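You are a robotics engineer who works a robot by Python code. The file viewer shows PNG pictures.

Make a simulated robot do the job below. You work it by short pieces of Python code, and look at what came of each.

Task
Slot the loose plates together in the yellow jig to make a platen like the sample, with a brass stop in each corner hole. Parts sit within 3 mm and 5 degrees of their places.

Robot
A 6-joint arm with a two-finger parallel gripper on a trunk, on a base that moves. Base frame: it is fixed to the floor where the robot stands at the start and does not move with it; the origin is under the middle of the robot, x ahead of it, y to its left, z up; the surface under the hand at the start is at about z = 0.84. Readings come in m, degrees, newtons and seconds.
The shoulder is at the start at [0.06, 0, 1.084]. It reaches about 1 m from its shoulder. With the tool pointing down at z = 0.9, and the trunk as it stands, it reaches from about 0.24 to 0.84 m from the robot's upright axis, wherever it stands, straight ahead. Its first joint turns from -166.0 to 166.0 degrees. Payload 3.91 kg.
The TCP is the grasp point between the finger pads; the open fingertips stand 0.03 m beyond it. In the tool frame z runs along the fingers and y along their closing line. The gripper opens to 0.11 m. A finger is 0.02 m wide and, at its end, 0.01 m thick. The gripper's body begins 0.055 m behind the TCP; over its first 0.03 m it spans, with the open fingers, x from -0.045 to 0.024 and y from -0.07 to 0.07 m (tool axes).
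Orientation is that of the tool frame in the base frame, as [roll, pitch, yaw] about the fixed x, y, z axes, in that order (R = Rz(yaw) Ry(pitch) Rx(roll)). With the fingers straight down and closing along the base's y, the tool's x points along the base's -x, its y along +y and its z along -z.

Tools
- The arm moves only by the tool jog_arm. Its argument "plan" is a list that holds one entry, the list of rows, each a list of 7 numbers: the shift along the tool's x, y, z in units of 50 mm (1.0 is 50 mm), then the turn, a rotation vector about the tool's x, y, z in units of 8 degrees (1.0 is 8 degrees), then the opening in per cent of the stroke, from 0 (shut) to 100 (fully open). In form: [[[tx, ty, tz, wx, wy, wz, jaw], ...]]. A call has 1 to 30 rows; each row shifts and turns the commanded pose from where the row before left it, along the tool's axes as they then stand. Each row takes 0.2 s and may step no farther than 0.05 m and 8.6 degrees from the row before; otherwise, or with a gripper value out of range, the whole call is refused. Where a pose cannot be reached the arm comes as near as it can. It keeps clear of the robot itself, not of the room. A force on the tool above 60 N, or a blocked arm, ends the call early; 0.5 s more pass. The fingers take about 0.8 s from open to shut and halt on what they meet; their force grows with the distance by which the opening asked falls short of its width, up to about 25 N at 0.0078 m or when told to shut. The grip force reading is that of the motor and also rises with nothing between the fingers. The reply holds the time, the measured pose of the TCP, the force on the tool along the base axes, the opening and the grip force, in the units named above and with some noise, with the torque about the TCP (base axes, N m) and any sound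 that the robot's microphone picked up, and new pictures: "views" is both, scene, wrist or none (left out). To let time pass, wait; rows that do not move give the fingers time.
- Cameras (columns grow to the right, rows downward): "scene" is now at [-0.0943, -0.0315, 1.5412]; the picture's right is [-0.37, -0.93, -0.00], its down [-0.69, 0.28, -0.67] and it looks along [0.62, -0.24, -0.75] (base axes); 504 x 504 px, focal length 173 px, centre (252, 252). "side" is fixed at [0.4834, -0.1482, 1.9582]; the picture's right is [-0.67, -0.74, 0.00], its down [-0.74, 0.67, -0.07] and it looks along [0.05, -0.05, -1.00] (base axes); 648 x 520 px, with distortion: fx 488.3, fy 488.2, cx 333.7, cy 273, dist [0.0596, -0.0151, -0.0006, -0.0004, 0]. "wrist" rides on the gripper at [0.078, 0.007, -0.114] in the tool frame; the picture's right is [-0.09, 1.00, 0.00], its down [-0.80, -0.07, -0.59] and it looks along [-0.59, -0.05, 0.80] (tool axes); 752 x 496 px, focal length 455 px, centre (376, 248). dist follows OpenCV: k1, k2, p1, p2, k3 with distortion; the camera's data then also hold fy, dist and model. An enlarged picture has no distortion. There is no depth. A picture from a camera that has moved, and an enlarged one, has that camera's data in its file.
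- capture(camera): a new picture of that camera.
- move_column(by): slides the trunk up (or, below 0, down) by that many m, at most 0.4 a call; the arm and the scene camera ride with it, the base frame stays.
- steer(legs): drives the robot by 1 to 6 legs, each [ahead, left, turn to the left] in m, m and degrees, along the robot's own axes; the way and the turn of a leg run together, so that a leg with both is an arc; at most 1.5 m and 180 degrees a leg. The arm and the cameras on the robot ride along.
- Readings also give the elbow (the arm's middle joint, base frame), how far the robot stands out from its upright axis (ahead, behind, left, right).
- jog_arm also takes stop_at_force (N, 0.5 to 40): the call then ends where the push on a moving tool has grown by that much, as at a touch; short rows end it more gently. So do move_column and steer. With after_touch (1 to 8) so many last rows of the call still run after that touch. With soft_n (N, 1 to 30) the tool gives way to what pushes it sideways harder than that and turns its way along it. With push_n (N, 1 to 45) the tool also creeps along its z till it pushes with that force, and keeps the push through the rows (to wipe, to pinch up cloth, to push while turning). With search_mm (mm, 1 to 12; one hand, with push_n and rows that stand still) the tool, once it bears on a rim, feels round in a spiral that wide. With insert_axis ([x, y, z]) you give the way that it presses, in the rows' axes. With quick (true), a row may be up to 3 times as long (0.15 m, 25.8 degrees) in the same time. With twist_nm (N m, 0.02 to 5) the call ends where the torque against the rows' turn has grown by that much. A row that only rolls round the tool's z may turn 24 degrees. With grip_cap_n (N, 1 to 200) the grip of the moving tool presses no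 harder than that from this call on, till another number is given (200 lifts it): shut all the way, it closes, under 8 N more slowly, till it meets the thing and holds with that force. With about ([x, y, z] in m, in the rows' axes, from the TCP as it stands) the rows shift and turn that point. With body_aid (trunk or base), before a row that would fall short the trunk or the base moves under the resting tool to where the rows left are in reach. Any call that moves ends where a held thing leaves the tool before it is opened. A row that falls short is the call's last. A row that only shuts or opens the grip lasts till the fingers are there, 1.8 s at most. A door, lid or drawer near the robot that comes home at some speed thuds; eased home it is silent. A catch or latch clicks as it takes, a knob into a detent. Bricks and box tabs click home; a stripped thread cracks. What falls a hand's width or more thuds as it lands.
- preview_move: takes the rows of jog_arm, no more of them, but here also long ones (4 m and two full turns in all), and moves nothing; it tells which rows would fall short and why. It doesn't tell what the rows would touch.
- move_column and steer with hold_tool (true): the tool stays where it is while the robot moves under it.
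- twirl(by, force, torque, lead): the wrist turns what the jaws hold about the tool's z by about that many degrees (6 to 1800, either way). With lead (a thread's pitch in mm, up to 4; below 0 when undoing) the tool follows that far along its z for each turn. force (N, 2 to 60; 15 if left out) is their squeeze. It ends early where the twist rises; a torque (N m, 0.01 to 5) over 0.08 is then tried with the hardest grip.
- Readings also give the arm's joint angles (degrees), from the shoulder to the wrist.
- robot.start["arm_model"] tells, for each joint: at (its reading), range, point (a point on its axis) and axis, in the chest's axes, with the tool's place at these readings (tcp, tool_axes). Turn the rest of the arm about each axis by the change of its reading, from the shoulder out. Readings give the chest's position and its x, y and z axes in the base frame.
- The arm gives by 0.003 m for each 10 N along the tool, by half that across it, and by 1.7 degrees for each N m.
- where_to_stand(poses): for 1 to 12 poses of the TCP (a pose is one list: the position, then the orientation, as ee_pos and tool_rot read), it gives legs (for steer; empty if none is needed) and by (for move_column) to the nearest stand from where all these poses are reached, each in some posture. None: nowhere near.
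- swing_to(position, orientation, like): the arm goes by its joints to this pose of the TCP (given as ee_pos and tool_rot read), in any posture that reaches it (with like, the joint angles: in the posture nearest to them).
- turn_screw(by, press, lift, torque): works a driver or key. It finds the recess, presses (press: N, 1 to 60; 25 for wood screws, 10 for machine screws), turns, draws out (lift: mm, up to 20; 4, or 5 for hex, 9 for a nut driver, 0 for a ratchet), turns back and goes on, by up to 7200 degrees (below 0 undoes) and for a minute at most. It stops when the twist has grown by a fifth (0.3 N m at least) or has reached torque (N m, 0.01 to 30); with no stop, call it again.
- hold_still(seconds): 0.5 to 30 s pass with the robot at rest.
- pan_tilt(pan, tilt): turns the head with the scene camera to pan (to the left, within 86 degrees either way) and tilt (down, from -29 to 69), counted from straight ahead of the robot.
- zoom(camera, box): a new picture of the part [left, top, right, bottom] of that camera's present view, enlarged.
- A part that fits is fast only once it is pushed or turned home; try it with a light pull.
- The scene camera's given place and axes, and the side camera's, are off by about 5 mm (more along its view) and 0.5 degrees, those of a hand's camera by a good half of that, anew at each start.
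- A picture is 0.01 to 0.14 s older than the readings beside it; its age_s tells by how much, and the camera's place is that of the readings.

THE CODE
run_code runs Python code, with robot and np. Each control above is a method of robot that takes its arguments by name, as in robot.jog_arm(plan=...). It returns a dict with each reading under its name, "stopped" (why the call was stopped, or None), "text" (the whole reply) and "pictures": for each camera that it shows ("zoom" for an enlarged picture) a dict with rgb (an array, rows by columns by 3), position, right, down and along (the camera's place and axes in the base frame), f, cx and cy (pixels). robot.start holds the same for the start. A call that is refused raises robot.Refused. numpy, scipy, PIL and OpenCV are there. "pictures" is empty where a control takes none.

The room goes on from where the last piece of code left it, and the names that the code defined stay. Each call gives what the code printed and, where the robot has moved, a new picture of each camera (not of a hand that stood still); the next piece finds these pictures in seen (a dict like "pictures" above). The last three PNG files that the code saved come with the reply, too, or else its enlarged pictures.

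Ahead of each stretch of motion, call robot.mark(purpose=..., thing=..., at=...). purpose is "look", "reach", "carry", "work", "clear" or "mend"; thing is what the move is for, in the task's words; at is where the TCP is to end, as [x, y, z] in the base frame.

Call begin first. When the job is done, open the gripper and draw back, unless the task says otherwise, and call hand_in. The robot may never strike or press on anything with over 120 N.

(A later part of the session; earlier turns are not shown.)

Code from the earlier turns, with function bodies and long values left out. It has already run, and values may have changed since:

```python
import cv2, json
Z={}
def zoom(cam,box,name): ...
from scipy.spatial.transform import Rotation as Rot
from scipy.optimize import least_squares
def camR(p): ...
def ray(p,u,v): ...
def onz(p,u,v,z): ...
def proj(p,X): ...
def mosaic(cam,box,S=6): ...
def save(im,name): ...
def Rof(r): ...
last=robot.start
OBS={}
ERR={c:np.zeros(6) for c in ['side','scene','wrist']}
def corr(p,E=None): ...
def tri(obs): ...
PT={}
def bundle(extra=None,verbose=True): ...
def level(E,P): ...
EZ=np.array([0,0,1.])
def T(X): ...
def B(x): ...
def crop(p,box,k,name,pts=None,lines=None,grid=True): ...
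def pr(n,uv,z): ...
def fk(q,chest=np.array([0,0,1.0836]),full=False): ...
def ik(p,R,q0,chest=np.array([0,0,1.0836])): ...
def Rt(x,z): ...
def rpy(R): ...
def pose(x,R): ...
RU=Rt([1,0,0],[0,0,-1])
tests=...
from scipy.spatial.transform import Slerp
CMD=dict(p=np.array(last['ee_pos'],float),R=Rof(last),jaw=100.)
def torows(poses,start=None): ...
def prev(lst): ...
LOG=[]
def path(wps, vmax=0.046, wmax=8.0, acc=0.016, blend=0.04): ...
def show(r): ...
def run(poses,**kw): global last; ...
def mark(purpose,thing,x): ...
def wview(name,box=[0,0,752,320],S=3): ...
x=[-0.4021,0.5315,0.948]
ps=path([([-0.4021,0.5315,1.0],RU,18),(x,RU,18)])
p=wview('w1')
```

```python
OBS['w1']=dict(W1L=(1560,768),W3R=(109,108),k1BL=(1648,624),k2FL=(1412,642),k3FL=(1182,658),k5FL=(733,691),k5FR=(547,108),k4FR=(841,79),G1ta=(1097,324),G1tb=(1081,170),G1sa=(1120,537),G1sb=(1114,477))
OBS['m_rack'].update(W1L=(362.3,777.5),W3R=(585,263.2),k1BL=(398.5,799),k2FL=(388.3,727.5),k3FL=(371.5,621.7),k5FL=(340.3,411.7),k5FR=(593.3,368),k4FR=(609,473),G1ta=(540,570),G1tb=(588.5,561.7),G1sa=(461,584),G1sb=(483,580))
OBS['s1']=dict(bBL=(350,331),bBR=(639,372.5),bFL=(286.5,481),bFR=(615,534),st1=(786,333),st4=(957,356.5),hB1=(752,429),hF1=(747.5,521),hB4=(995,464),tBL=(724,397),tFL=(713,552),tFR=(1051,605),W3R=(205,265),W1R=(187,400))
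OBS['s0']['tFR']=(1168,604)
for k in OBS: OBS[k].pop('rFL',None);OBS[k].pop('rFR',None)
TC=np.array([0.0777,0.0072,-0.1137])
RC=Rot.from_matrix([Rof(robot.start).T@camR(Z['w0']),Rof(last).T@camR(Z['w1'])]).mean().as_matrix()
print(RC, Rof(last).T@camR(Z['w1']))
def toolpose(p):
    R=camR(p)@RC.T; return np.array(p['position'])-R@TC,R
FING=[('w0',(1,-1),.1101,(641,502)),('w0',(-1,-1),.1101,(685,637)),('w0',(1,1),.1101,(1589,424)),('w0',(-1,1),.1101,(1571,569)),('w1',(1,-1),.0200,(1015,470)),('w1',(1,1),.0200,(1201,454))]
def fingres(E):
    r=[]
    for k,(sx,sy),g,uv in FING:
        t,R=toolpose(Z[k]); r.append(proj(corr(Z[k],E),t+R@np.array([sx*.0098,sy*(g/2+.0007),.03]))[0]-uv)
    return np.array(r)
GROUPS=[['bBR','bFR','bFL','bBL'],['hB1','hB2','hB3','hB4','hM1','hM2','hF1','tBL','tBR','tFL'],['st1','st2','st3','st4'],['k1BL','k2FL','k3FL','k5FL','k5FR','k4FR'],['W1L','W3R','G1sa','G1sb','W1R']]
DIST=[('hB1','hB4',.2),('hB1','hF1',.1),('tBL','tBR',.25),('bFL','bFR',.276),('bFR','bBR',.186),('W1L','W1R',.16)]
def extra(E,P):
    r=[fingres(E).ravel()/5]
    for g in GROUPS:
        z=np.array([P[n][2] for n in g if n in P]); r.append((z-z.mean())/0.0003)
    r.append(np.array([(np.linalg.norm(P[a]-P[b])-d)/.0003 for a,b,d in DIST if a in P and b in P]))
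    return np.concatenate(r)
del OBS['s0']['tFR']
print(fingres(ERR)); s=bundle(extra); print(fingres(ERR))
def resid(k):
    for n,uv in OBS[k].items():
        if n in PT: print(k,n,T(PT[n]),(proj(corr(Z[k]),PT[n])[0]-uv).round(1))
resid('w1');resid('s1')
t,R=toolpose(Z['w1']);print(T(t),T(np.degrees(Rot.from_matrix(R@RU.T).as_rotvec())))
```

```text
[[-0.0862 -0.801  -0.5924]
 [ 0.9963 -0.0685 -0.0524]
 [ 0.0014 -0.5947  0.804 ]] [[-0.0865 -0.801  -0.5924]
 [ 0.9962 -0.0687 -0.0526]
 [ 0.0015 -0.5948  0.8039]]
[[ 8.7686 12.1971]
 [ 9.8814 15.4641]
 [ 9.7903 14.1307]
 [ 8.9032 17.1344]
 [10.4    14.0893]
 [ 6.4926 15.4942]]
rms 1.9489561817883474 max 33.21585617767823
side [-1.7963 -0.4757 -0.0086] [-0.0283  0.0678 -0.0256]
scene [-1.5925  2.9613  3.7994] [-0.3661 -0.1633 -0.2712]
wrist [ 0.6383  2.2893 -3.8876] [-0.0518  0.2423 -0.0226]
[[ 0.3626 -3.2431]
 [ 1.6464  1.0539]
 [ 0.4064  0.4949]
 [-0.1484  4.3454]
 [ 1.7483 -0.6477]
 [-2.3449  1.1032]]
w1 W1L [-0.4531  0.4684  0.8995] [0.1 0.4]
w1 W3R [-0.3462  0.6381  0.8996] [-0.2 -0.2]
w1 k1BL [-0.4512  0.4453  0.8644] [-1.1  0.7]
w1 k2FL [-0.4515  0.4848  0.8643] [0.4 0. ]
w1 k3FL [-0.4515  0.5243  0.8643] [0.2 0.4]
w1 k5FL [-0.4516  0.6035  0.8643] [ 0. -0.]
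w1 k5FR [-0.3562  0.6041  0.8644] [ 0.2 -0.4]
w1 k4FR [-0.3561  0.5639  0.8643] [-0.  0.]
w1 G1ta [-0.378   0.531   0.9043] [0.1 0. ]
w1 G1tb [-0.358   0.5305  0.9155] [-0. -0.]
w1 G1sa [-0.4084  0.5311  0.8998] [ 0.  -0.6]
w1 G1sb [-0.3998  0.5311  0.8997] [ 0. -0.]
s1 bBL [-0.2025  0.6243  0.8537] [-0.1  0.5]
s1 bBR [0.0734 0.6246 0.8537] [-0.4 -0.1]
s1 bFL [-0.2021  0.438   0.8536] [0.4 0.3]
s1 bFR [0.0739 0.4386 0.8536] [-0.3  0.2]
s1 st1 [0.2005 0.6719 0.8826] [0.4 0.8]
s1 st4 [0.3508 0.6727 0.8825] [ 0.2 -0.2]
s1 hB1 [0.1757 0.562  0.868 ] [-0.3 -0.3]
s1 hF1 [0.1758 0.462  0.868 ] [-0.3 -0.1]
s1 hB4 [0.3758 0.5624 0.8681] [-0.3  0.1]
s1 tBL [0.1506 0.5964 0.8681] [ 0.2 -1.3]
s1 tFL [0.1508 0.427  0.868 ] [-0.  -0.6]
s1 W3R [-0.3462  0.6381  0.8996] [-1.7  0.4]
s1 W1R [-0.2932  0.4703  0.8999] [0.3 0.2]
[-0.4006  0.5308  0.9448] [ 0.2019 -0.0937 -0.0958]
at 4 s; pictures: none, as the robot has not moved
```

```python
OBS['m_rack']['k1BL']=(404,834.7)
GROUPS.append(['G1ta','G1tb'])
s=bundle(extra); print(fingres(ERR)); resid('w1');resid('s1')
```

```text
rms 0.4360212927345915 max 2.32567880391764
side [-1.5054 -0.5525 -0.1847] [-0.0347  0.0479  0.0105]
scene [-1.9332  3.2334  3.6824] [-0.3616 -0.1478 -0.2486]
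wrist [ 0.5962  2.4123 -3.8381] [-0.0088  0.2535  0.011 ]
[[ 0.1879 -3.0243]
 [ 1.5189  1.343 ]
 [ 0.3498  0.1564]
 [-0.1163  4.0912]
 [ 1.6583 -0.6526]
 [-2.4118  0.9913]]
w1 W1L [-0.4533  0.4684  0.8993] [-0.1  0.5]
w1 W3R [-0.3462  0.6382  0.8994] [-0.3 -0.1]
w1 k1BL [-0.452   0.4446  0.8632] [0.1 0.3]
w1 k2FL [-0.4521  0.4846  0.8632] [ 0.1 -0.1]
w1 k3FL [-0.4521  0.5244  0.8632] [0.  0.3]
w1 k5FL [-0.4522  0.6039  0.8633] [ 0.1 -0.2]
w1 k5FR [-0.3564  0.6045  0.8633] [ 0.4 -0.2]
w1 k4FR [-0.3563  0.5641  0.8632] [-0.   0.2]
w1 G1ta [-0.3783  0.5311  0.9033] [-0.  0.]
w1 G1tb [-0.3609  0.5311  0.9033] [-0.  -0.1]
w1 G1sa [-0.4086  0.5311  0.8996] [-0.1 -0.5]
w1 G1sb [-0.3999  0.5311  0.8995] [-0.1  0.1]
s1 bBL [-0.2026  0.6244  0.8535] [-0.1  0.4]
s1 bBR [0.0734 0.6245 0.8535] [-0.4 -0.1]
s1 bFL [-0.2022  0.438   0.8534] [0.4 0.3]
s1 bFR [0.0738 0.4385 0.8534] [-0.4  0.2]
s1 st1 [0.2005 0.6717 0.8823] [0.4 0.8]
s1 st4 [0.3508 0.6724 0.8823] [ 0.1 -0.1]
s1 hB1 [0.1757 0.5618 0.8678] [-0.3 -0.3]
s1 hF1 [0.1757 0.4618 0.8678] [-0.3 -0.2]
s1 hB4 [0.3758 0.5621 0.8679] [-0.4  0.1]
s1 tBL [0.1506 0.5962 0.8679] [ 0.2 -1.3]
s1 tFL [0.1507 0.4268 0.8678] [-0.  -0.7]
s1 W3R [-0.3462  0.6382  0.8994] [-1.6  0.4]
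s1 W1R [-0.2934  0.4703  0.8997] [0.2 0.2]
at 4 s; pictures: none, as the robot has not moved
```

```python
def meas():
    return toolpose(robot.capture(camera='wrist')['pictures']['wrist'])
def sync():
    t,R=meas(); print('sync',T(t),'d',(T(t-CMD['p'])*1000).round(2),T(np.degrees(Rot.from_matrix(R@CMD['R'].T).as_rotvec())).round(2)); CMD.update(p=t,R=R)
def where():
    t,R=meas(); print('at',T(t),'d',(T(t-CMD['p'])*1000).round(2),T(np.degrees(Rot.from_matrix(R@CMD['R'].T).as_rotvec())).round(2)); return T(t),R
def jawrow(ps,j): return ps+[(ps[-1][0],ps[-1][1],j)] if ps else [(CMD['p'],CMD['R'],j)]
sync()
g=[-0.4042,0.5311,0.9075]
mark('reach','grey plate',g)
r=run(jawrow(path([(g,RU,18)],acc=0.008),0)); where()
wview('w2')
assert not r['stopped'] and 0.001<r['finger_gap']<0.007
mark('carry','grey plate',[-0.0644,0.5033,0.9075])
run(path([([g[0],g[1],0.975],RU,0),([-0.0644,0.5033,0.975],RU,0),([-0.0644,0.5033,0.936],RU,0)],acc=0.012,blend=0.03)); where()
p=wview('w3'); save(p['rgb'][:,500:1750],'w3')
```

```text
sync [-0.4006  0.5308  0.9448] d [ 1.5  -0.72 -3.2 ] [ 0.2  -0.09 -0.1 ]
t 6.5 stop None | pos [-0.4038  0.5311  0.9107] cmd [-0.4042  0.5311  0.9075] rot err [-0.4   0.2  -0.08] F [ 1.5 -0.9 -0.2] M [-0.03  0.01 -0.01] gap 0.005 grip 24.8
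    {"joints allow a turn about the tool's z of": [210.0, -120.0]}
at [-0.4048  0.5321  0.9108] d [-0.59  0.99  3.31] [-0.53  0.13 -0.14]
cam in tool [ 0.0766  0.006  -0.1139]
t 10.4 stop None | pos [-0.0671  0.5052  0.9384] cmd [-0.0644  0.5033  0.936 ] rot err [-0.3  -0.1   0.12] F [-0.3  0.1 -4.8] M [ 0.02 -0.01 -0.02] gap 0.005 grip 25.5
    {"joints allow a turn about the tool's z of": [250.0, -90.0]}
at [-0.0678  0.505   0.9376] d [-3.35  1.69  1.65] [-0.38 -0.08 -0.13]
cam in tool [ 0.0771  0.0076 -0.1129]
at 10 s; pictures: scene, wrist, side, w3.png
```

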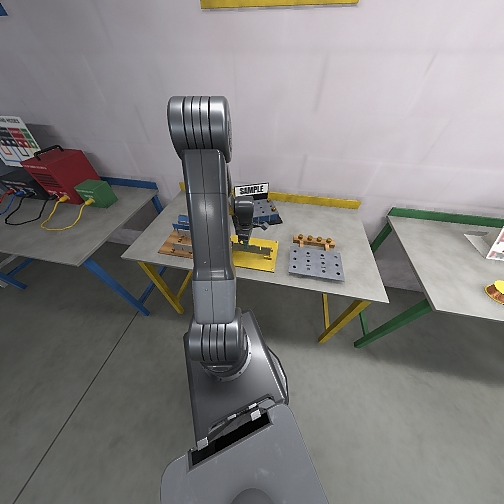

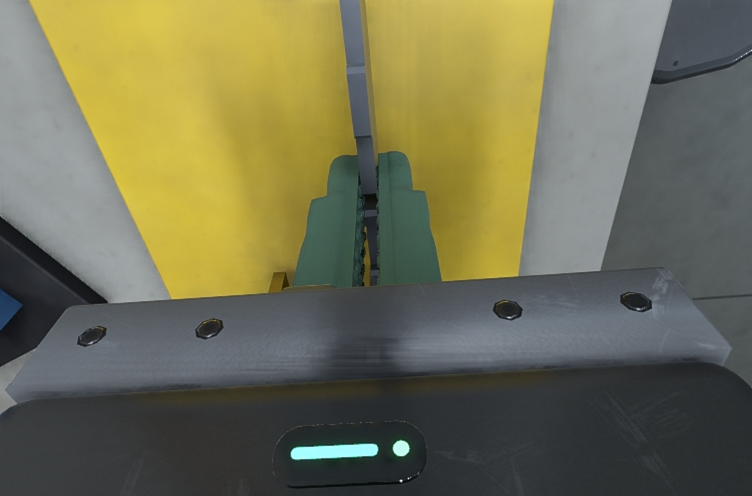

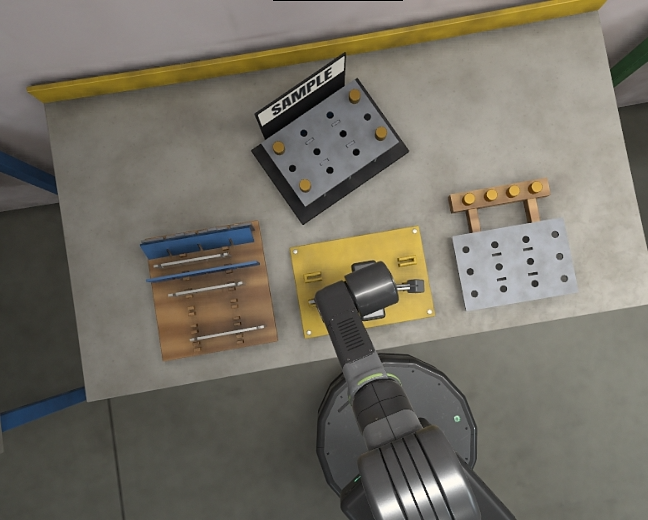

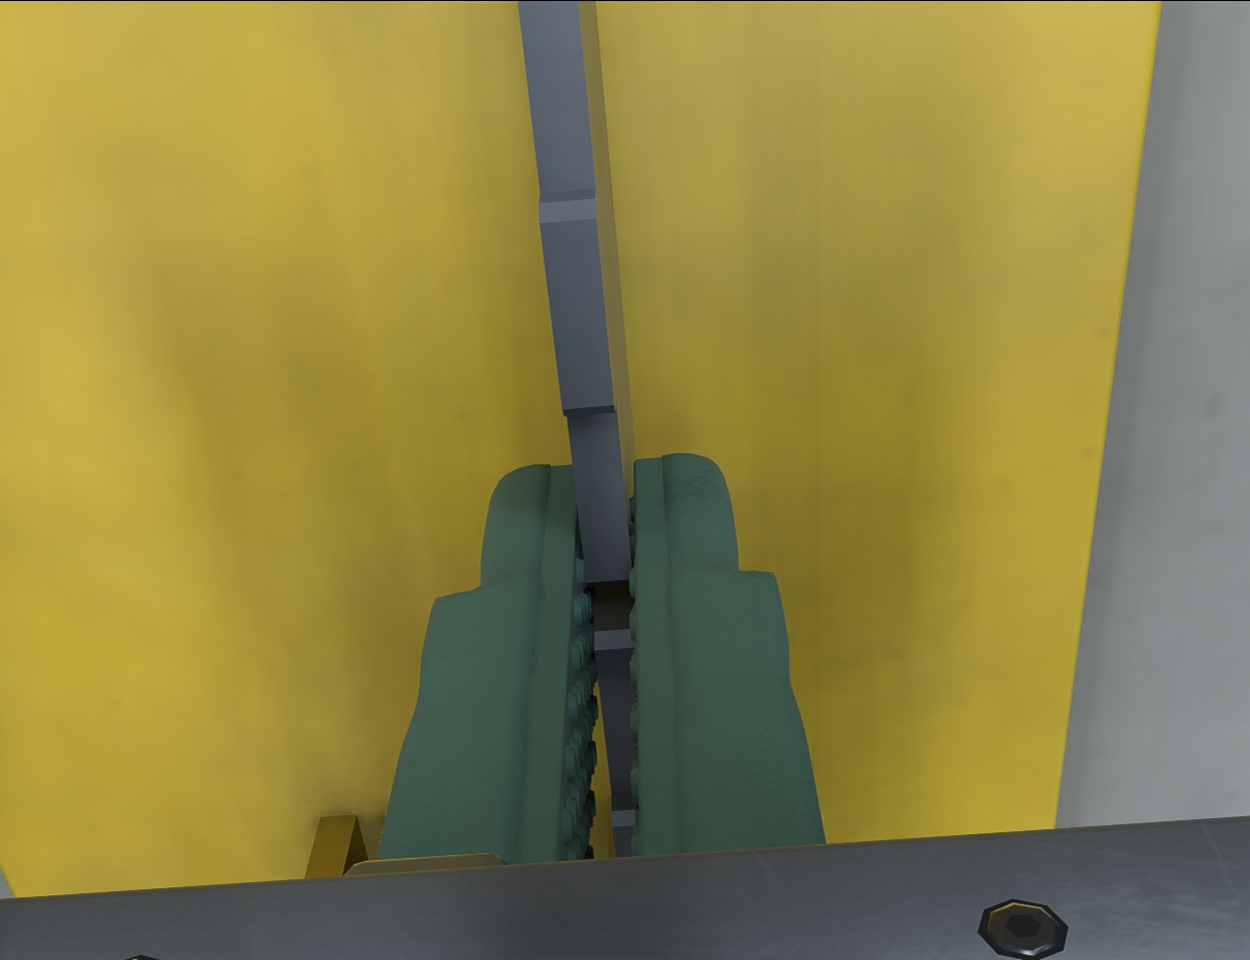

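```python
def zat(cam,x,half,name):
    b=robot.capture(camera=cam)['pictures'][cam]; b['cam']=cam
    c=proj(corr(b),B(np.array(x,float)))[0]; H,W=b['rgb'].shape[:2]; hy=half*H/W
    c=np.clip(c,[half,hy],[W-half,H-hy])
    p=robot.zoom(camera=cam,box=[float(c[0]-half),float(c[1]-hy),float(c[0]+half),float(c[1]+hy)])['pictures']['zoom']; p['cam']=cam; Z[name]=p; return p
def big(p,k=2): return cv2.resize(p['rgb'],None,fx=k,fy=k,interpolation=cv2.INTER_CUBIC)
a=zat('side',[-.18,.53,.87],27,'a'); save(a,'c1')
b=zat('scene',[.02,.51,.89],21,'b'); save(big(b),'c2')
save(Z['w2']['rgb'][:,500:1750],'c3')
```

```text
at 10 s; pictures: c1.png, c2.png, c3.png
```

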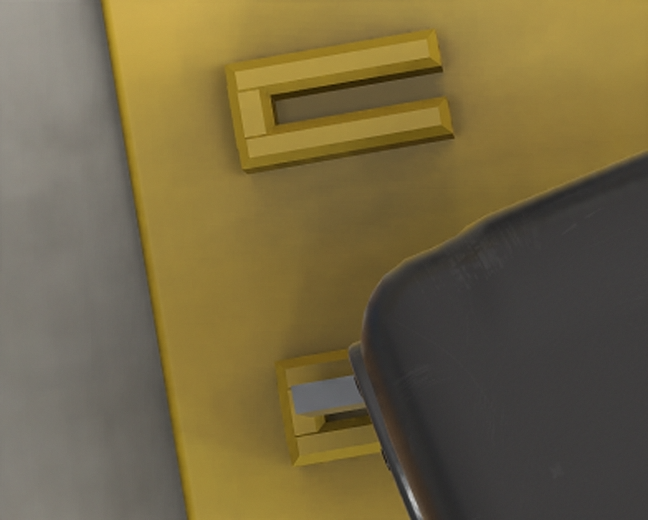

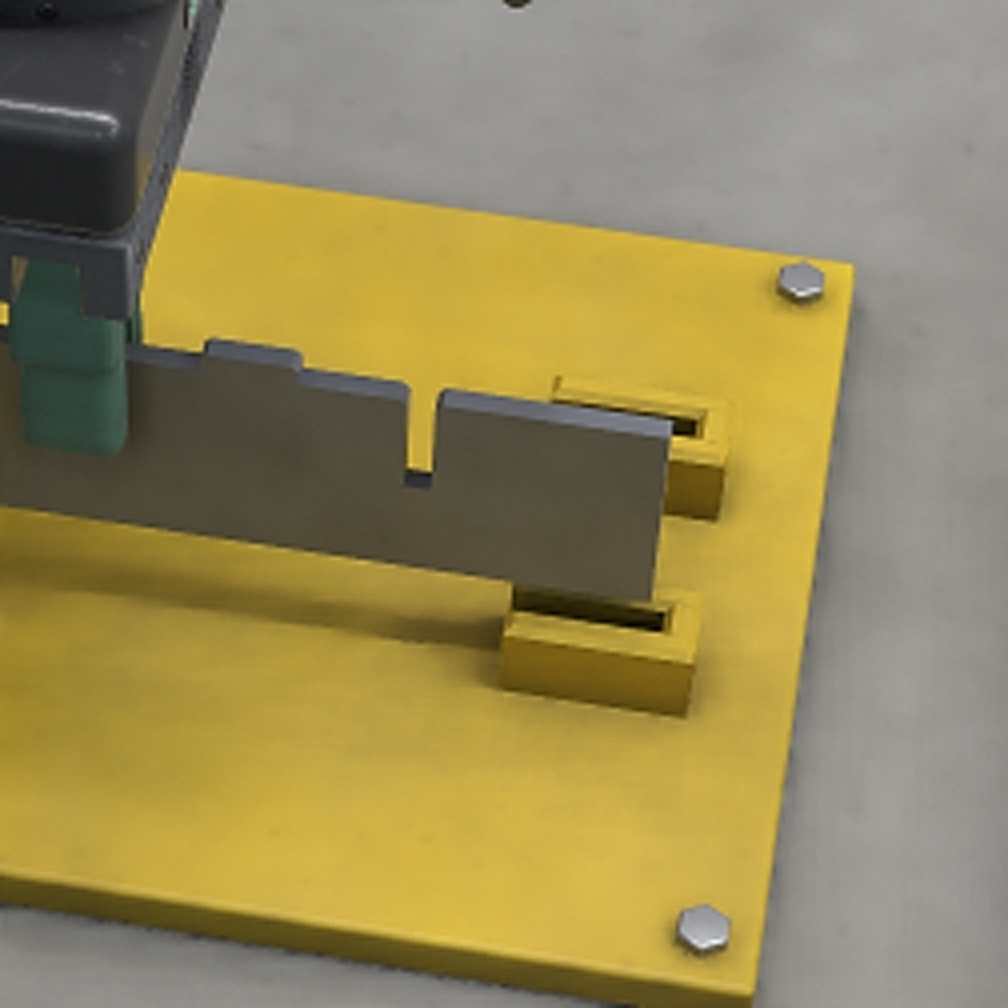

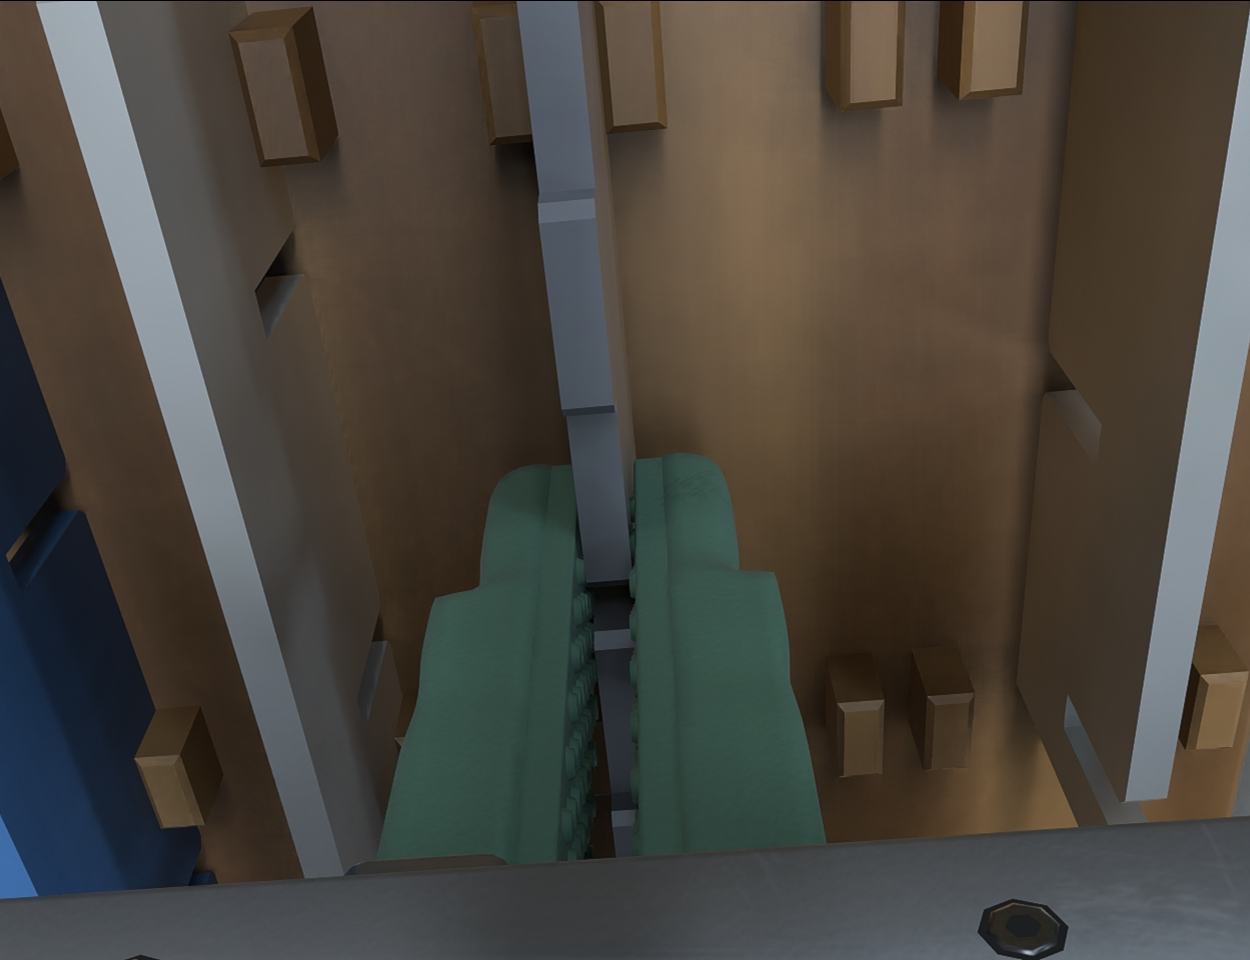

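```python
OBS['w2']=dict(k4FR=(774,100),k5FL=(671,797),k2FL=(1449,737),k2BL=(1362,745),k1BL=(1718,717))
OBS['m_rack']['k2BL']=(382.5,692)
# pocket top-face corners: inner corners at the closed ends (front wall), and open-end marks
OBS['m_jig'].update(pBLo=(240.5,341.5),pFRi=(832,427),pFRo=(749,452),pBRo=(810,243.5),pFRc=(845,435.5))
h=lambda x,y:((x+.5)/2-.5,(y+.5)/2-.5)
Z['s3']=Z['b'];Z['a3']=Z['a']
OBS['s3']=dict(bBR=h(800,278),bFR=h(704,926),pFRc=h(691,658),pFRo=h(510,627))
s=bundle(extra); resid('w2'); resid('s3')
J=corr(Z['m_jig']);S3=corr(Z['s3']);A3=corr(Z['a3']);W=corr(Z['w3'])
print('pocket foot',T(onz(S3,*h(686,716),.8495)),T(onz(J,849,438.5,.868)))
pk=np.array([T(onz(J,*uv,.868)) for uv in [(162,370),(164.5,385),(187.5,519),(190,534),(797,260.7),(799.7,275.5),(824,408.3),(826.7,423.3)]]);print(pk)
print('front pocket centre',pk[[2,3,6,7]].mean(0),'back',pk[[0,1,4,5]].mean(0))
print('a3 pocket',T(onz(A3,271,95,.868)),T(onz(A3,275,124,.868)))
zt=0.8995+0.9376-0.9108
print('plate top z',zt,'left end',T(onz(A3,292.5,400,zt)))
print('right top front',T(onz(S3,*h(670,436),zt)),'right bot front',T(onz(S3,*h(650,600),zt-.05)))
print('slot',T(onz(W,1114,650,zt)),T(onz(W,1106,581,zt)),T(onz(W,1048,1,zt)),'tab',T(onz(W,1088,407,zt+.0045)),T(onz(W,1069,221,zt+.0045)))
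print('jig edges in wrist',T(onz(W,1662,2,.849)),T(onz(W,1557,826,.849)),T(onz(W,516,896,.849)),'side',T(onz(J,540,672,.849)),T(onz(J,445,130,.849)))
print('pocket BL back wall foot',T(onz(W,856,815,.8495)),T(onz(W,820,817,.8495)),'side',T(onz(J,248.5,358,.8495)))
```

```text
rms 0.7259746700135828 max 5.580427733086822
side [-1.6846  1.4525 -0.5855] [ 0.1072  0.0505 -0.0723]
scene [-1.8176  3.6338  3.8031] [-0.2955 -0.143  -0.3538]
wrist [ 0.9233  1.7377 -3.9328] [-0.2125  0.1793 -0.1416]
w2 k4FR [-0.3562  0.5648  0.8641] [4.3 0. ]
w2 k5FL [-0.4522  0.6043  0.8642] [ 3.2 -1.1]
w2 k2FL [-0.4518  0.4852  0.864 ] [ 2.7 -0.7]
w2 k2BL [-0.452   0.4986  0.8642] [ 0.4 -0.2]
w2 k1BL [-0.4517  0.4452  0.8638] [ 3.1 -1.2]
s3 bBR [0.0733 0.6256 0.8537] [0.4 0.8]
s3 bFR [0.074  0.4395 0.8535] [0.3 0.2]
s3 pFRc [0.0623 0.4963 0.8679] [-1.5  0.2]
s3 pFRo [0.0251 0.4961 0.8694] [ 0.6 -0.1]
pocket foot [0.0635 0.4959 0.8495] [0.0631 0.4949 0.868 ]
[[-0.185   0.5629  0.868 ]
 [-0.185   0.5572  0.868 ]
 [-0.1847  0.5066  0.868 ]
 [-0.1847  0.5009  0.868 ]
 [ 0.0559  0.5636  0.868 ]
 [ 0.0559  0.5579  0.868 ]
 [ 0.0559  0.5075  0.868 ]
 [ 0.0559  0.5018  0.868 ]]
front pocket centre [-0.0644  0.5042  0.868 ] back [-0.0645  0.5604  0.868 ]
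a3 pocket [-0.1847  0.5627  0.868 ] [-0.1849  0.5573  0.868 ]
plate top z 0.9262999999999999 left end [-0.1873  0.5049  0.9263]
right top front [0.0527 0.5037 0.9263] right bot front [0.0527 0.5033 0.8763]
slot [-0.0719  0.5052  0.9263] [-0.063   0.5052  0.9263] [-0.0071  0.5048  0.9263] tab [-0.0412  0.5049  0.9308] [-0.0238  0.5048  0.9308]
jig edges in wrist [-0.0249  0.427   0.849 ] [-0.1701  0.4263  0.849 ] [-0.1698  0.6372  0.849 ] side [-0.064   0.4279  0.849 ] [-0.0643  0.6367  0.849 ]
pocket BL back wall foot [-0.1545  0.5635  0.8495] [-0.1544  0.5706  0.8495] side [-0.1527  0.5632  0.8495]
at 10 s; pictures: none, as the robot has not moved
```

```python
from scipy.ndimage import map_coordinates, gaussian_filter1d
def edge(p,a,b,hw=5,n=40):
    a=np.array(a,float);b=np.array(b,float);d=(b-a)/np.linalg.norm(b-a);nn=np.array([-d[1],d[0]])
    ts=np.linspace(.04,.96,n);o=np.arange(-hw-2,hw+2.01,.25);offs=[]
    im=p['rgb'].astype(np.float32)
    for t in ts:
        pr=0
        for e in (-2,-1,0,1,2):
            q=a+(b-a)*t+d*e+o[:,None]*nn
            pr=pr+np.stack([map_coordinates(im[...,c],[q[:,1],q[:,0]],order=1,mode='nearest') for c in range(3)],1)
        g=np.linalg.norm(gaussian_filter1d(pr,3,axis=0,order=1),axis=1); g[:8]=0;g[-8:]=0
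        i=int(np.clip(g.argmax(),1,len(g)-2)); den=g[i-1]-2*g[i]+g[i+1]
        offs.append(o[i]+(.125*(g[i-1]-g[i+1])/den if den else 0))
    offs=np.array(offs)
    s=least_squares(lambda x:x[0]+(x[1]-x[0])*ts-offs,[np.median(offs)]*2,loss='cauchy',f_scale=.3)
    return a+nn*s.x[0],b+nn*s.x[1],float(np.median(abs(s.fun)))
def edge3(p,a,b,z,name='',hw=5):
    a,b,e=edge(p,a,b,hw); A_,B_=T(onz(p,*a,z)),T(onz(p,*b,z)); d=B_-A_
    an=(np.degrees(np.arctan2(d[1],d[0]))+45)%90-45
    print(name,A_[:2],B_[:2],'yaw %.2f'%an,'fit %.2f'%e); return A_,B_
edge3(W,(1661,5),(1557,820),.849,'jig front')
edge3(W,(1018,3),(1041,190),zt,'plate back edge a');edge3(W,(1068,420),(1080,520),zt,'plate back edge b')
edge3(W,(1078,3),(1094,185),zt,'plate front edge a');edge3(W,(1116,420),(1124,520),zt,'plate front edge b',3)
edge3(W,(1095,3),(1134,450),zt-.05,'plate front bottom edge',3)
edge3(J,(160,740),(920,607),.849,'side jig front');edge3(J,(70,194),(820,66),.849,'side jig back')
edge3(J,(60,205),(147,730),.849,'side jig left');edge3(J,(832,75),(928,595),.849,'side jig right')
W2_=corr(Z['w1'])
edge3(W2_,(1672,3),(1589,670),.8995,'w1: W1 front');edge3(corr(Z['m_rack']),(410,776),(760,713),.8995,'side: W1 front',3)
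edge3(W2_,(666,3),(830,630),.8995,'w1: W2 back');edge3(corr(Z['m_rack']),(282,497),(628,436.5),.8995,'side: W2 back',3)
W2_=corr(Z['w2']);edge3(W2_,(538,8),(803,872),.8995,'w2: W2 back');
```

```text
jig front [-0.0252  0.4271] [-0.1684  0.4269] yaw 0.10 fit 0.02
plate back edge a [-0.007   0.5074] [-0.0221  0.5074] yaw -0.06 fit 0.02
plate back edge b [-0.0443  0.5074] [-0.0555  0.5074] yaw 0.03 fit 0.06
plate front edge a [-0.0074  0.5024] [-0.0221  0.5024] yaw 0.06 fit 0.04
plate front edge b [-0.0447  0.5024] [-0.0559  0.5024] yaw 0.05 fit 0.06
plate front bottom edge [-0.0146  0.5022] [-0.0708  0.5022] yaw 0.01 fit 0.02
side jig front [-0.2093  0.4271] [0.0816 0.4281] yaw 0.19 fit 0.08
side jig back [-0.2093  0.6364] [0.0813 0.6373] yaw 0.18 fit 0.21
side jig left [-0.2143  0.6329] [-0.2138  0.4313] yaw 0.14 fit 0.07
side jig right [0.0852 0.6328] [0.0857 0.4319] yaw 0.16 fit 0.07
w1: W1 front [-0.3503  0.4672] [-0.4353  0.4662] yaw 0.68 fit 0.02
side: W1 front [-0.4364  0.466 ] [-0.3091  0.4675] yaw 0.67 fit 0.06
w1: W2 back [-0.3414  0.5737] [-0.42    0.5735] yaw 0.10 fit 0.02
side: W2 back [-0.4672  0.5736] [-0.3406  0.574 ] yaw 0.18 fit 0.02
w2: W2 back [-0.341   0.5746] [-0.4387  0.5746] yaw 0.04 fit 0.02
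at 10 s; pictures: none, as the robot has not moved
```

```python
def rotT(d,R): return Rot.from_rotvec(np.radians(B(np.array(d,float)))).as_matrix()@R
CMD['p']=CMD['p']+B(np.array([-1.5,.9,1.5])/1000); CMD['R']=rotT([-.28,.04,-.04],CMD['R'])
t,R=where()
TG=dict(x=t+np.array([.0031,-.0013,0]),R=rotT([.3,0,.1],R))
def toward(z,jaw=None,n=2,**kw):
    t,R=meas(); t=T(t); x=np.r_[TG['x'][:2],z]
    p1=CMD['p']+B(x-t); R1=TG['R']@R.T@CMD['R']; sl=Slerp([0,1],Rot.from_matrix([CMD['R'],R1]))
    r=run([(CMD['p']+(p1-CMD['p'])*(i+1)/n,sl((i+1)/n).as_matrix(),CMD['jaw'] if jaw is None else jaw) for i in range(n)],**kw); off(); return r
def off():
    t,R=meas(); e=(T(t)-TG['x'])*1000; a=T(np.degrees(Rot.from_matrix(R@TG['R'].T).as_rotvec())); print('off target mm',e[:2].round(2),'z %.4f'%t[2],'deg',a.round(2)); return e,a
r=toward(0.9335,views='wrist')
pw=r['pictures']['wrist']; print(Rof(r).T@(pw['position']-np.array(r['ee_pos'])),pw['position'],robot.capture(camera='wrist')['pictures']['wrist']['position'],pw['age_s'])
W=corr(wview('w4')); zt=0.8995+meas()[0][2]-0.9108
edge3(W,(1661,5),(1557,820),.849,'jig front',12);edge3(W,(1095,3),(1134,450),zt-.05,'plate front bottom edge',3)
a=zat('side',[-.18,.53,.87],27,'a'); save(a,'c1')
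b=zat('scene',[.02,.51,.89],21,'b'); save(big(b),'c2')
```

```text
at [-0.0678  0.505   0.9376] d [-1.85  0.79  0.15] [-0.1  -0.12 -0.09]
t 11.3 stop None | pos [-0.0652  0.503   0.9335] cmd [-0.0628  0.5029  0.9334] rot err [-0.02 -0.04 -0.04] F [-0.7  0.9 -4.1] M [ 0.05 -0.    0.01] gap 0.005 grip 24.9
    {"joints allow a turn about the tool's z of": [250.0, -90.0]}
off target mm [-0.93  0.07] z 0.9336 deg [ 0.05  0.12 -0.08]
[ 0.0774  0.0065 -0.1138] [ 0.4111 -0.2786  1.0473] [ 0.4111 -0.2786  1.0473] 0.035
cam in tool [ 0.0774  0.0065 -0.1138]
jig front [-0.0225  0.4272] [-0.1629  0.427 ] yaw 0.10 fit 0.02
plate front bottom edge [-0.0125  0.5014] [-0.0687  0.5014] yaw 0.03 fit 0.03
at 11 s; pictures: scene, wrist, side, c1.png, c2.png
```

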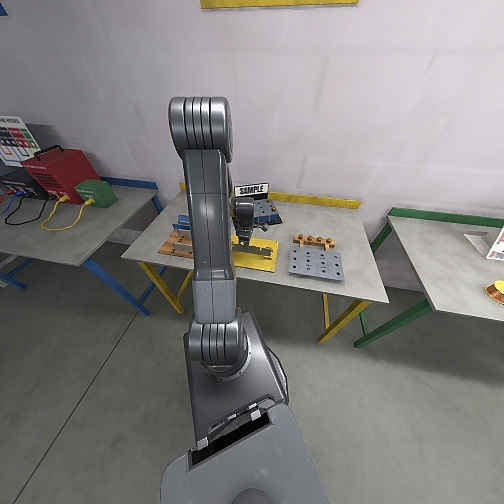

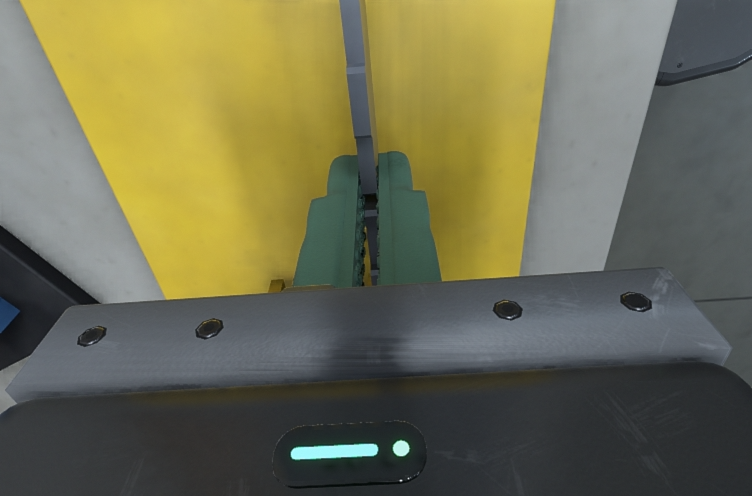

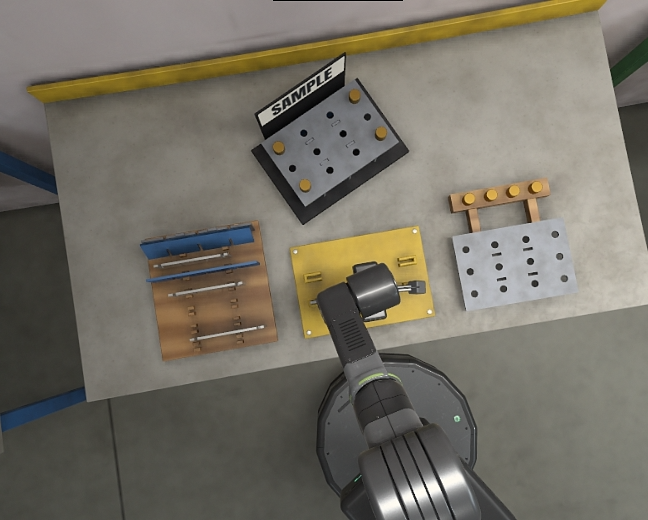

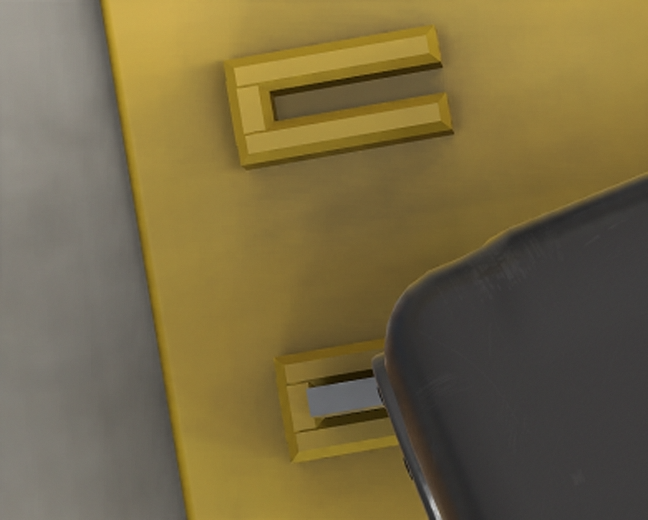

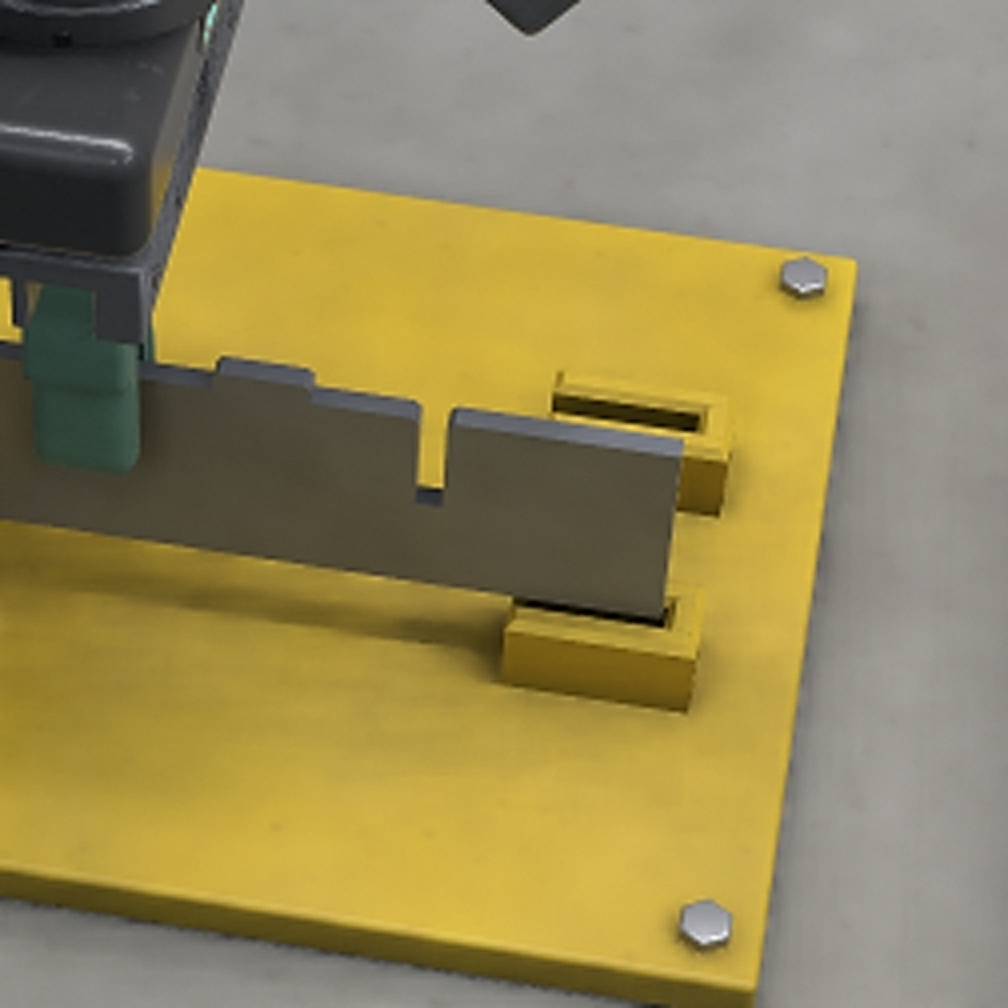

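```python
def insert(zend,F=8,first=0.0015,step=0.005,gain=1.0,**kw):
    t,R=meas(); t=T(t); d=np.r_[(TG['x'][:2]-t[:2])*gain,-first]
    p1=CMD['p']+B(d); R1=TG['R']@R.T@CMD['R']; dz=t[2]-first-zend; n=int(np.ceil(dz/step))
    ps=[(p1-EZ*dz*i/n,R1,CMD['jaw']) for i in range(n+1)]
    r=run(ps,stop_at_force=F,**kw); off()
    if r['stopped']: t,R=meas(); CMD.update(p=t,R=R)
    return r
r=insert(0.9085,F=9)
b=zat('scene',[.02,.51,.89],21,'b'); save(big(b),'c2')
a=zat('side',[-.18,.53,.87],27,'a'); save(a,'c1')
```

```text
t 12.8 stop stopped in row 5: the force on the tool changed by as much as was asked; the commanded pose now lies on the row's line, as far along as the tool got | pos [-0.0628  0.5042  0.9242] cmd [-0.0628  0.5042  0.9242] rot err [0. 0. 0.] F [-0.4  1.  -4.4] M [-0.02 -0.01 -0.01] gap 0.005 grip 24.7
    {"joints allow a turn about the tool's z of": [250.0, -90.0], 'stopped in row 5': "the force on the tool changed by as much as was asked; the commanded pose now lies on the row's line, as far along as the tool got"}
time: 12.8
ee_pos: [0.4582, -0.2197, 0.9242]
tool_rot: [-179.9, -0.1, -122.7]
force: [1.1, -0.2, -4.4]
ft_torque: [0.0, 0.02, -0.01]
finger_gap: 0.005
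grip_force: 24.7
joint angles: [20.5, 42.3, 0.0, 97.4, -0.3, 40.2, -77.6]
elbow: [0.2977, -0.0884, 1.4361]
joints allow a turn about the tool's z of:
off target mm [ 1.07 -0.15] z 0.9245 deg [ 0.03 -0.13 -0.03]
at 13 s; pictures: scene, wrist, side, c2.png, c1.png
```

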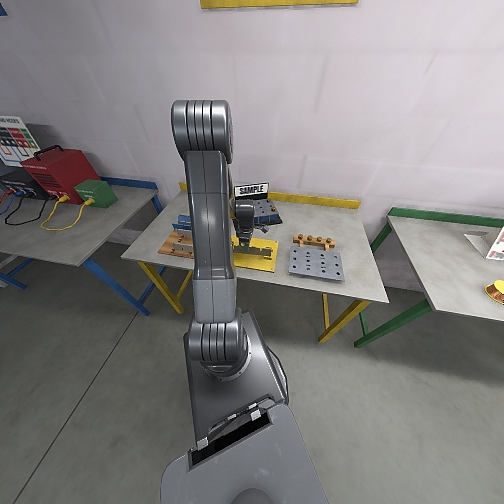

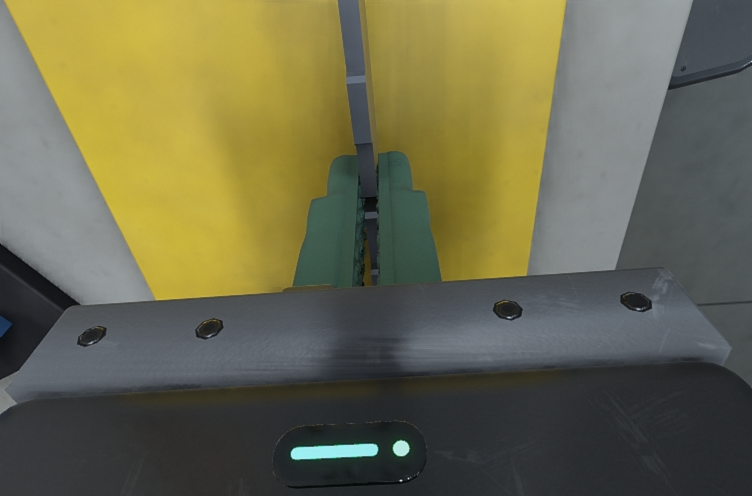

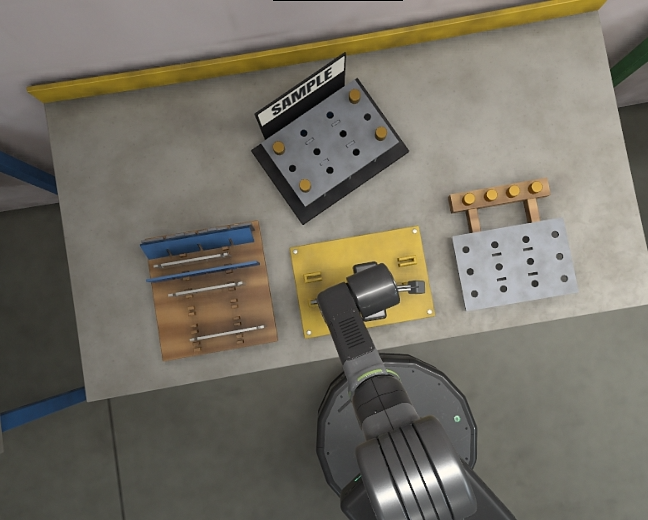

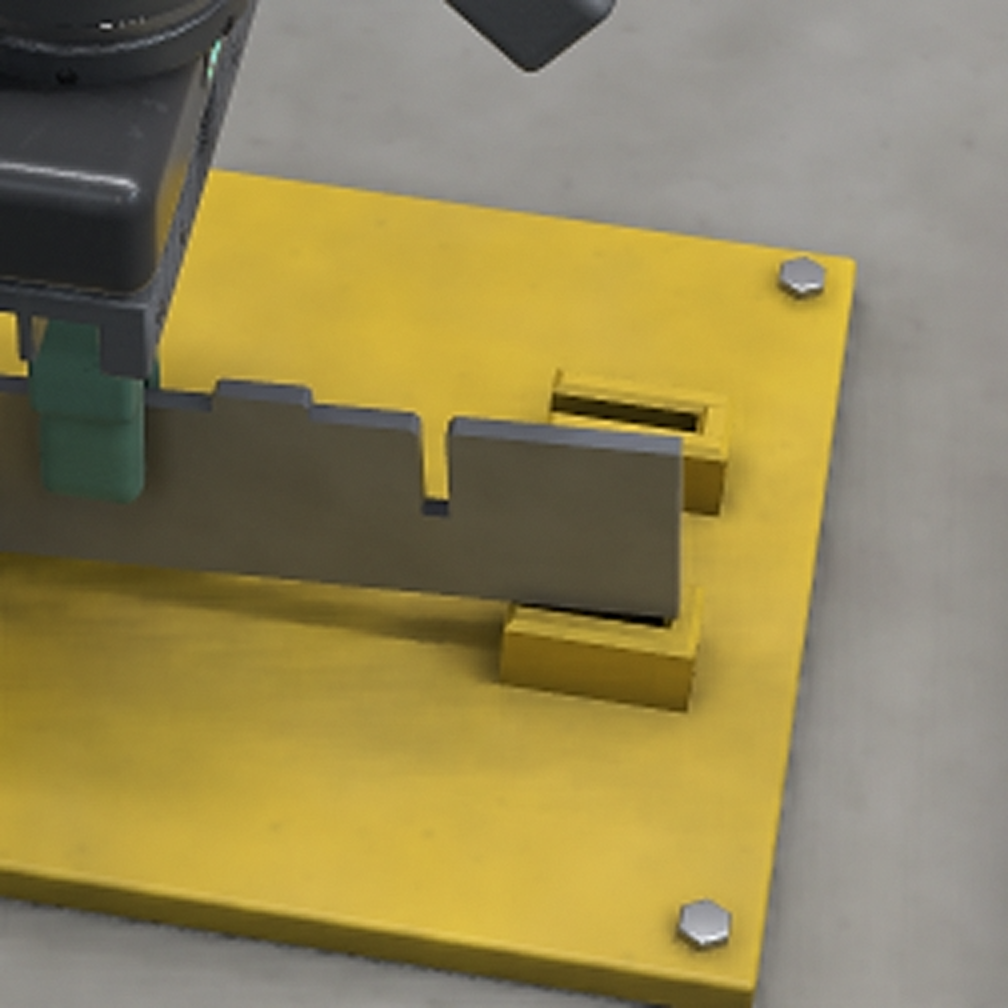

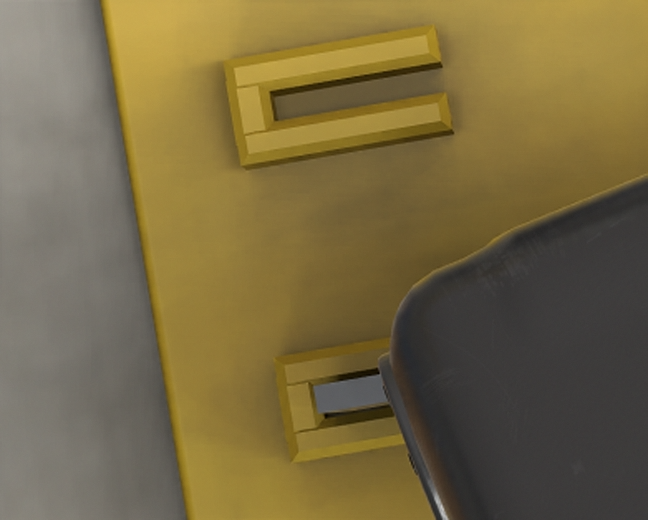

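```python
def onv(p,u,v,vv):
    o,d=ray(p,u,v); o,d=T(o),T(d); return o+d*(vv-o[1])/d[1]
def onu(p,u,v,uu):
    o,d=ray(p,u,v); o,d=T(o),T(d); return o+d*(uu-o[0])/d[0]
print(last['text'])
S=corr(Z['b'])
a_,b_,e=edge(S,h(10,554),h(480,598),3); A_,B_=onv(S,*a_,.5020),onv(S,*b_,.5022); print(A_,B_,np.degrees(np.arctan2(B_[2]-A_[2],B_[0]-A_[0])),e)
print('corner',onv(S,*h(677,617),.5022),onv(S,*h(681,452),.5022),'pocket end',T(onz(S,*h(666,625),.868)),T(onz(S,*h(691,654),.8695)),T(onz(S,*h(705,920),.8535)))
b=zat('scene',[.04,.503,.875],10,'b2'); save(big(b),'c2')
b=zat('scene',[-.09,.503,.875],30,'b3'); save(big(b),'c3')
```

```text
time: 12.8
ee_pos: [0.4582, -0.2197, 0.9242]
tool_rot: [-179.9, -0.1, -122.7]
force: [1.1, -0.2, -4.4]
ft_torque: [0.0, 0.02, -0.01]
finger_gap: 0.005
grip_force: 24.7
joint angles: [20.5, 42.3, 0.0, 97.4, -0.3, 40.2, -77.6]
elbow: [0.2977, -0.0884, 1.4361]
joints allow a turn about the tool's z of: [250.0, -90.0]
trunk travel left (down, up): [-0.5, 0.04]
robot x, y, heading: [0.0031, -0.0035, -0.0]
stands out: [0.538, 0.28, 0.28, 0.306]
chest position: [0.0014, -0.0001, 1.0846]
chest axes: [[1.0, -0.0004, -0.0013], [0.0004, 1.0, 0.0008], [0.0013, -0.0008, 1.0]]
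head pan, tilt: [-21.6, 48.3]
stopped in row 5: the force on the tool changed by as much as was asked; the commanded pose now lies on the row's line, as far along as the tool got
[-0.0844  0.502   0.8599] [0.0173 0.5022 0.8681] 4.656574500822565 0.14458025645871542
corner [0.0586 0.5022 0.8719] [0.0551 0.5022 0.9223] pocket end [0.0565 0.5029 0.868 ] [0.0627 0.4949 0.8695] [0.0738 0.4399 0.8535]
at 13 s; pictures: c2.png, c3.png
```

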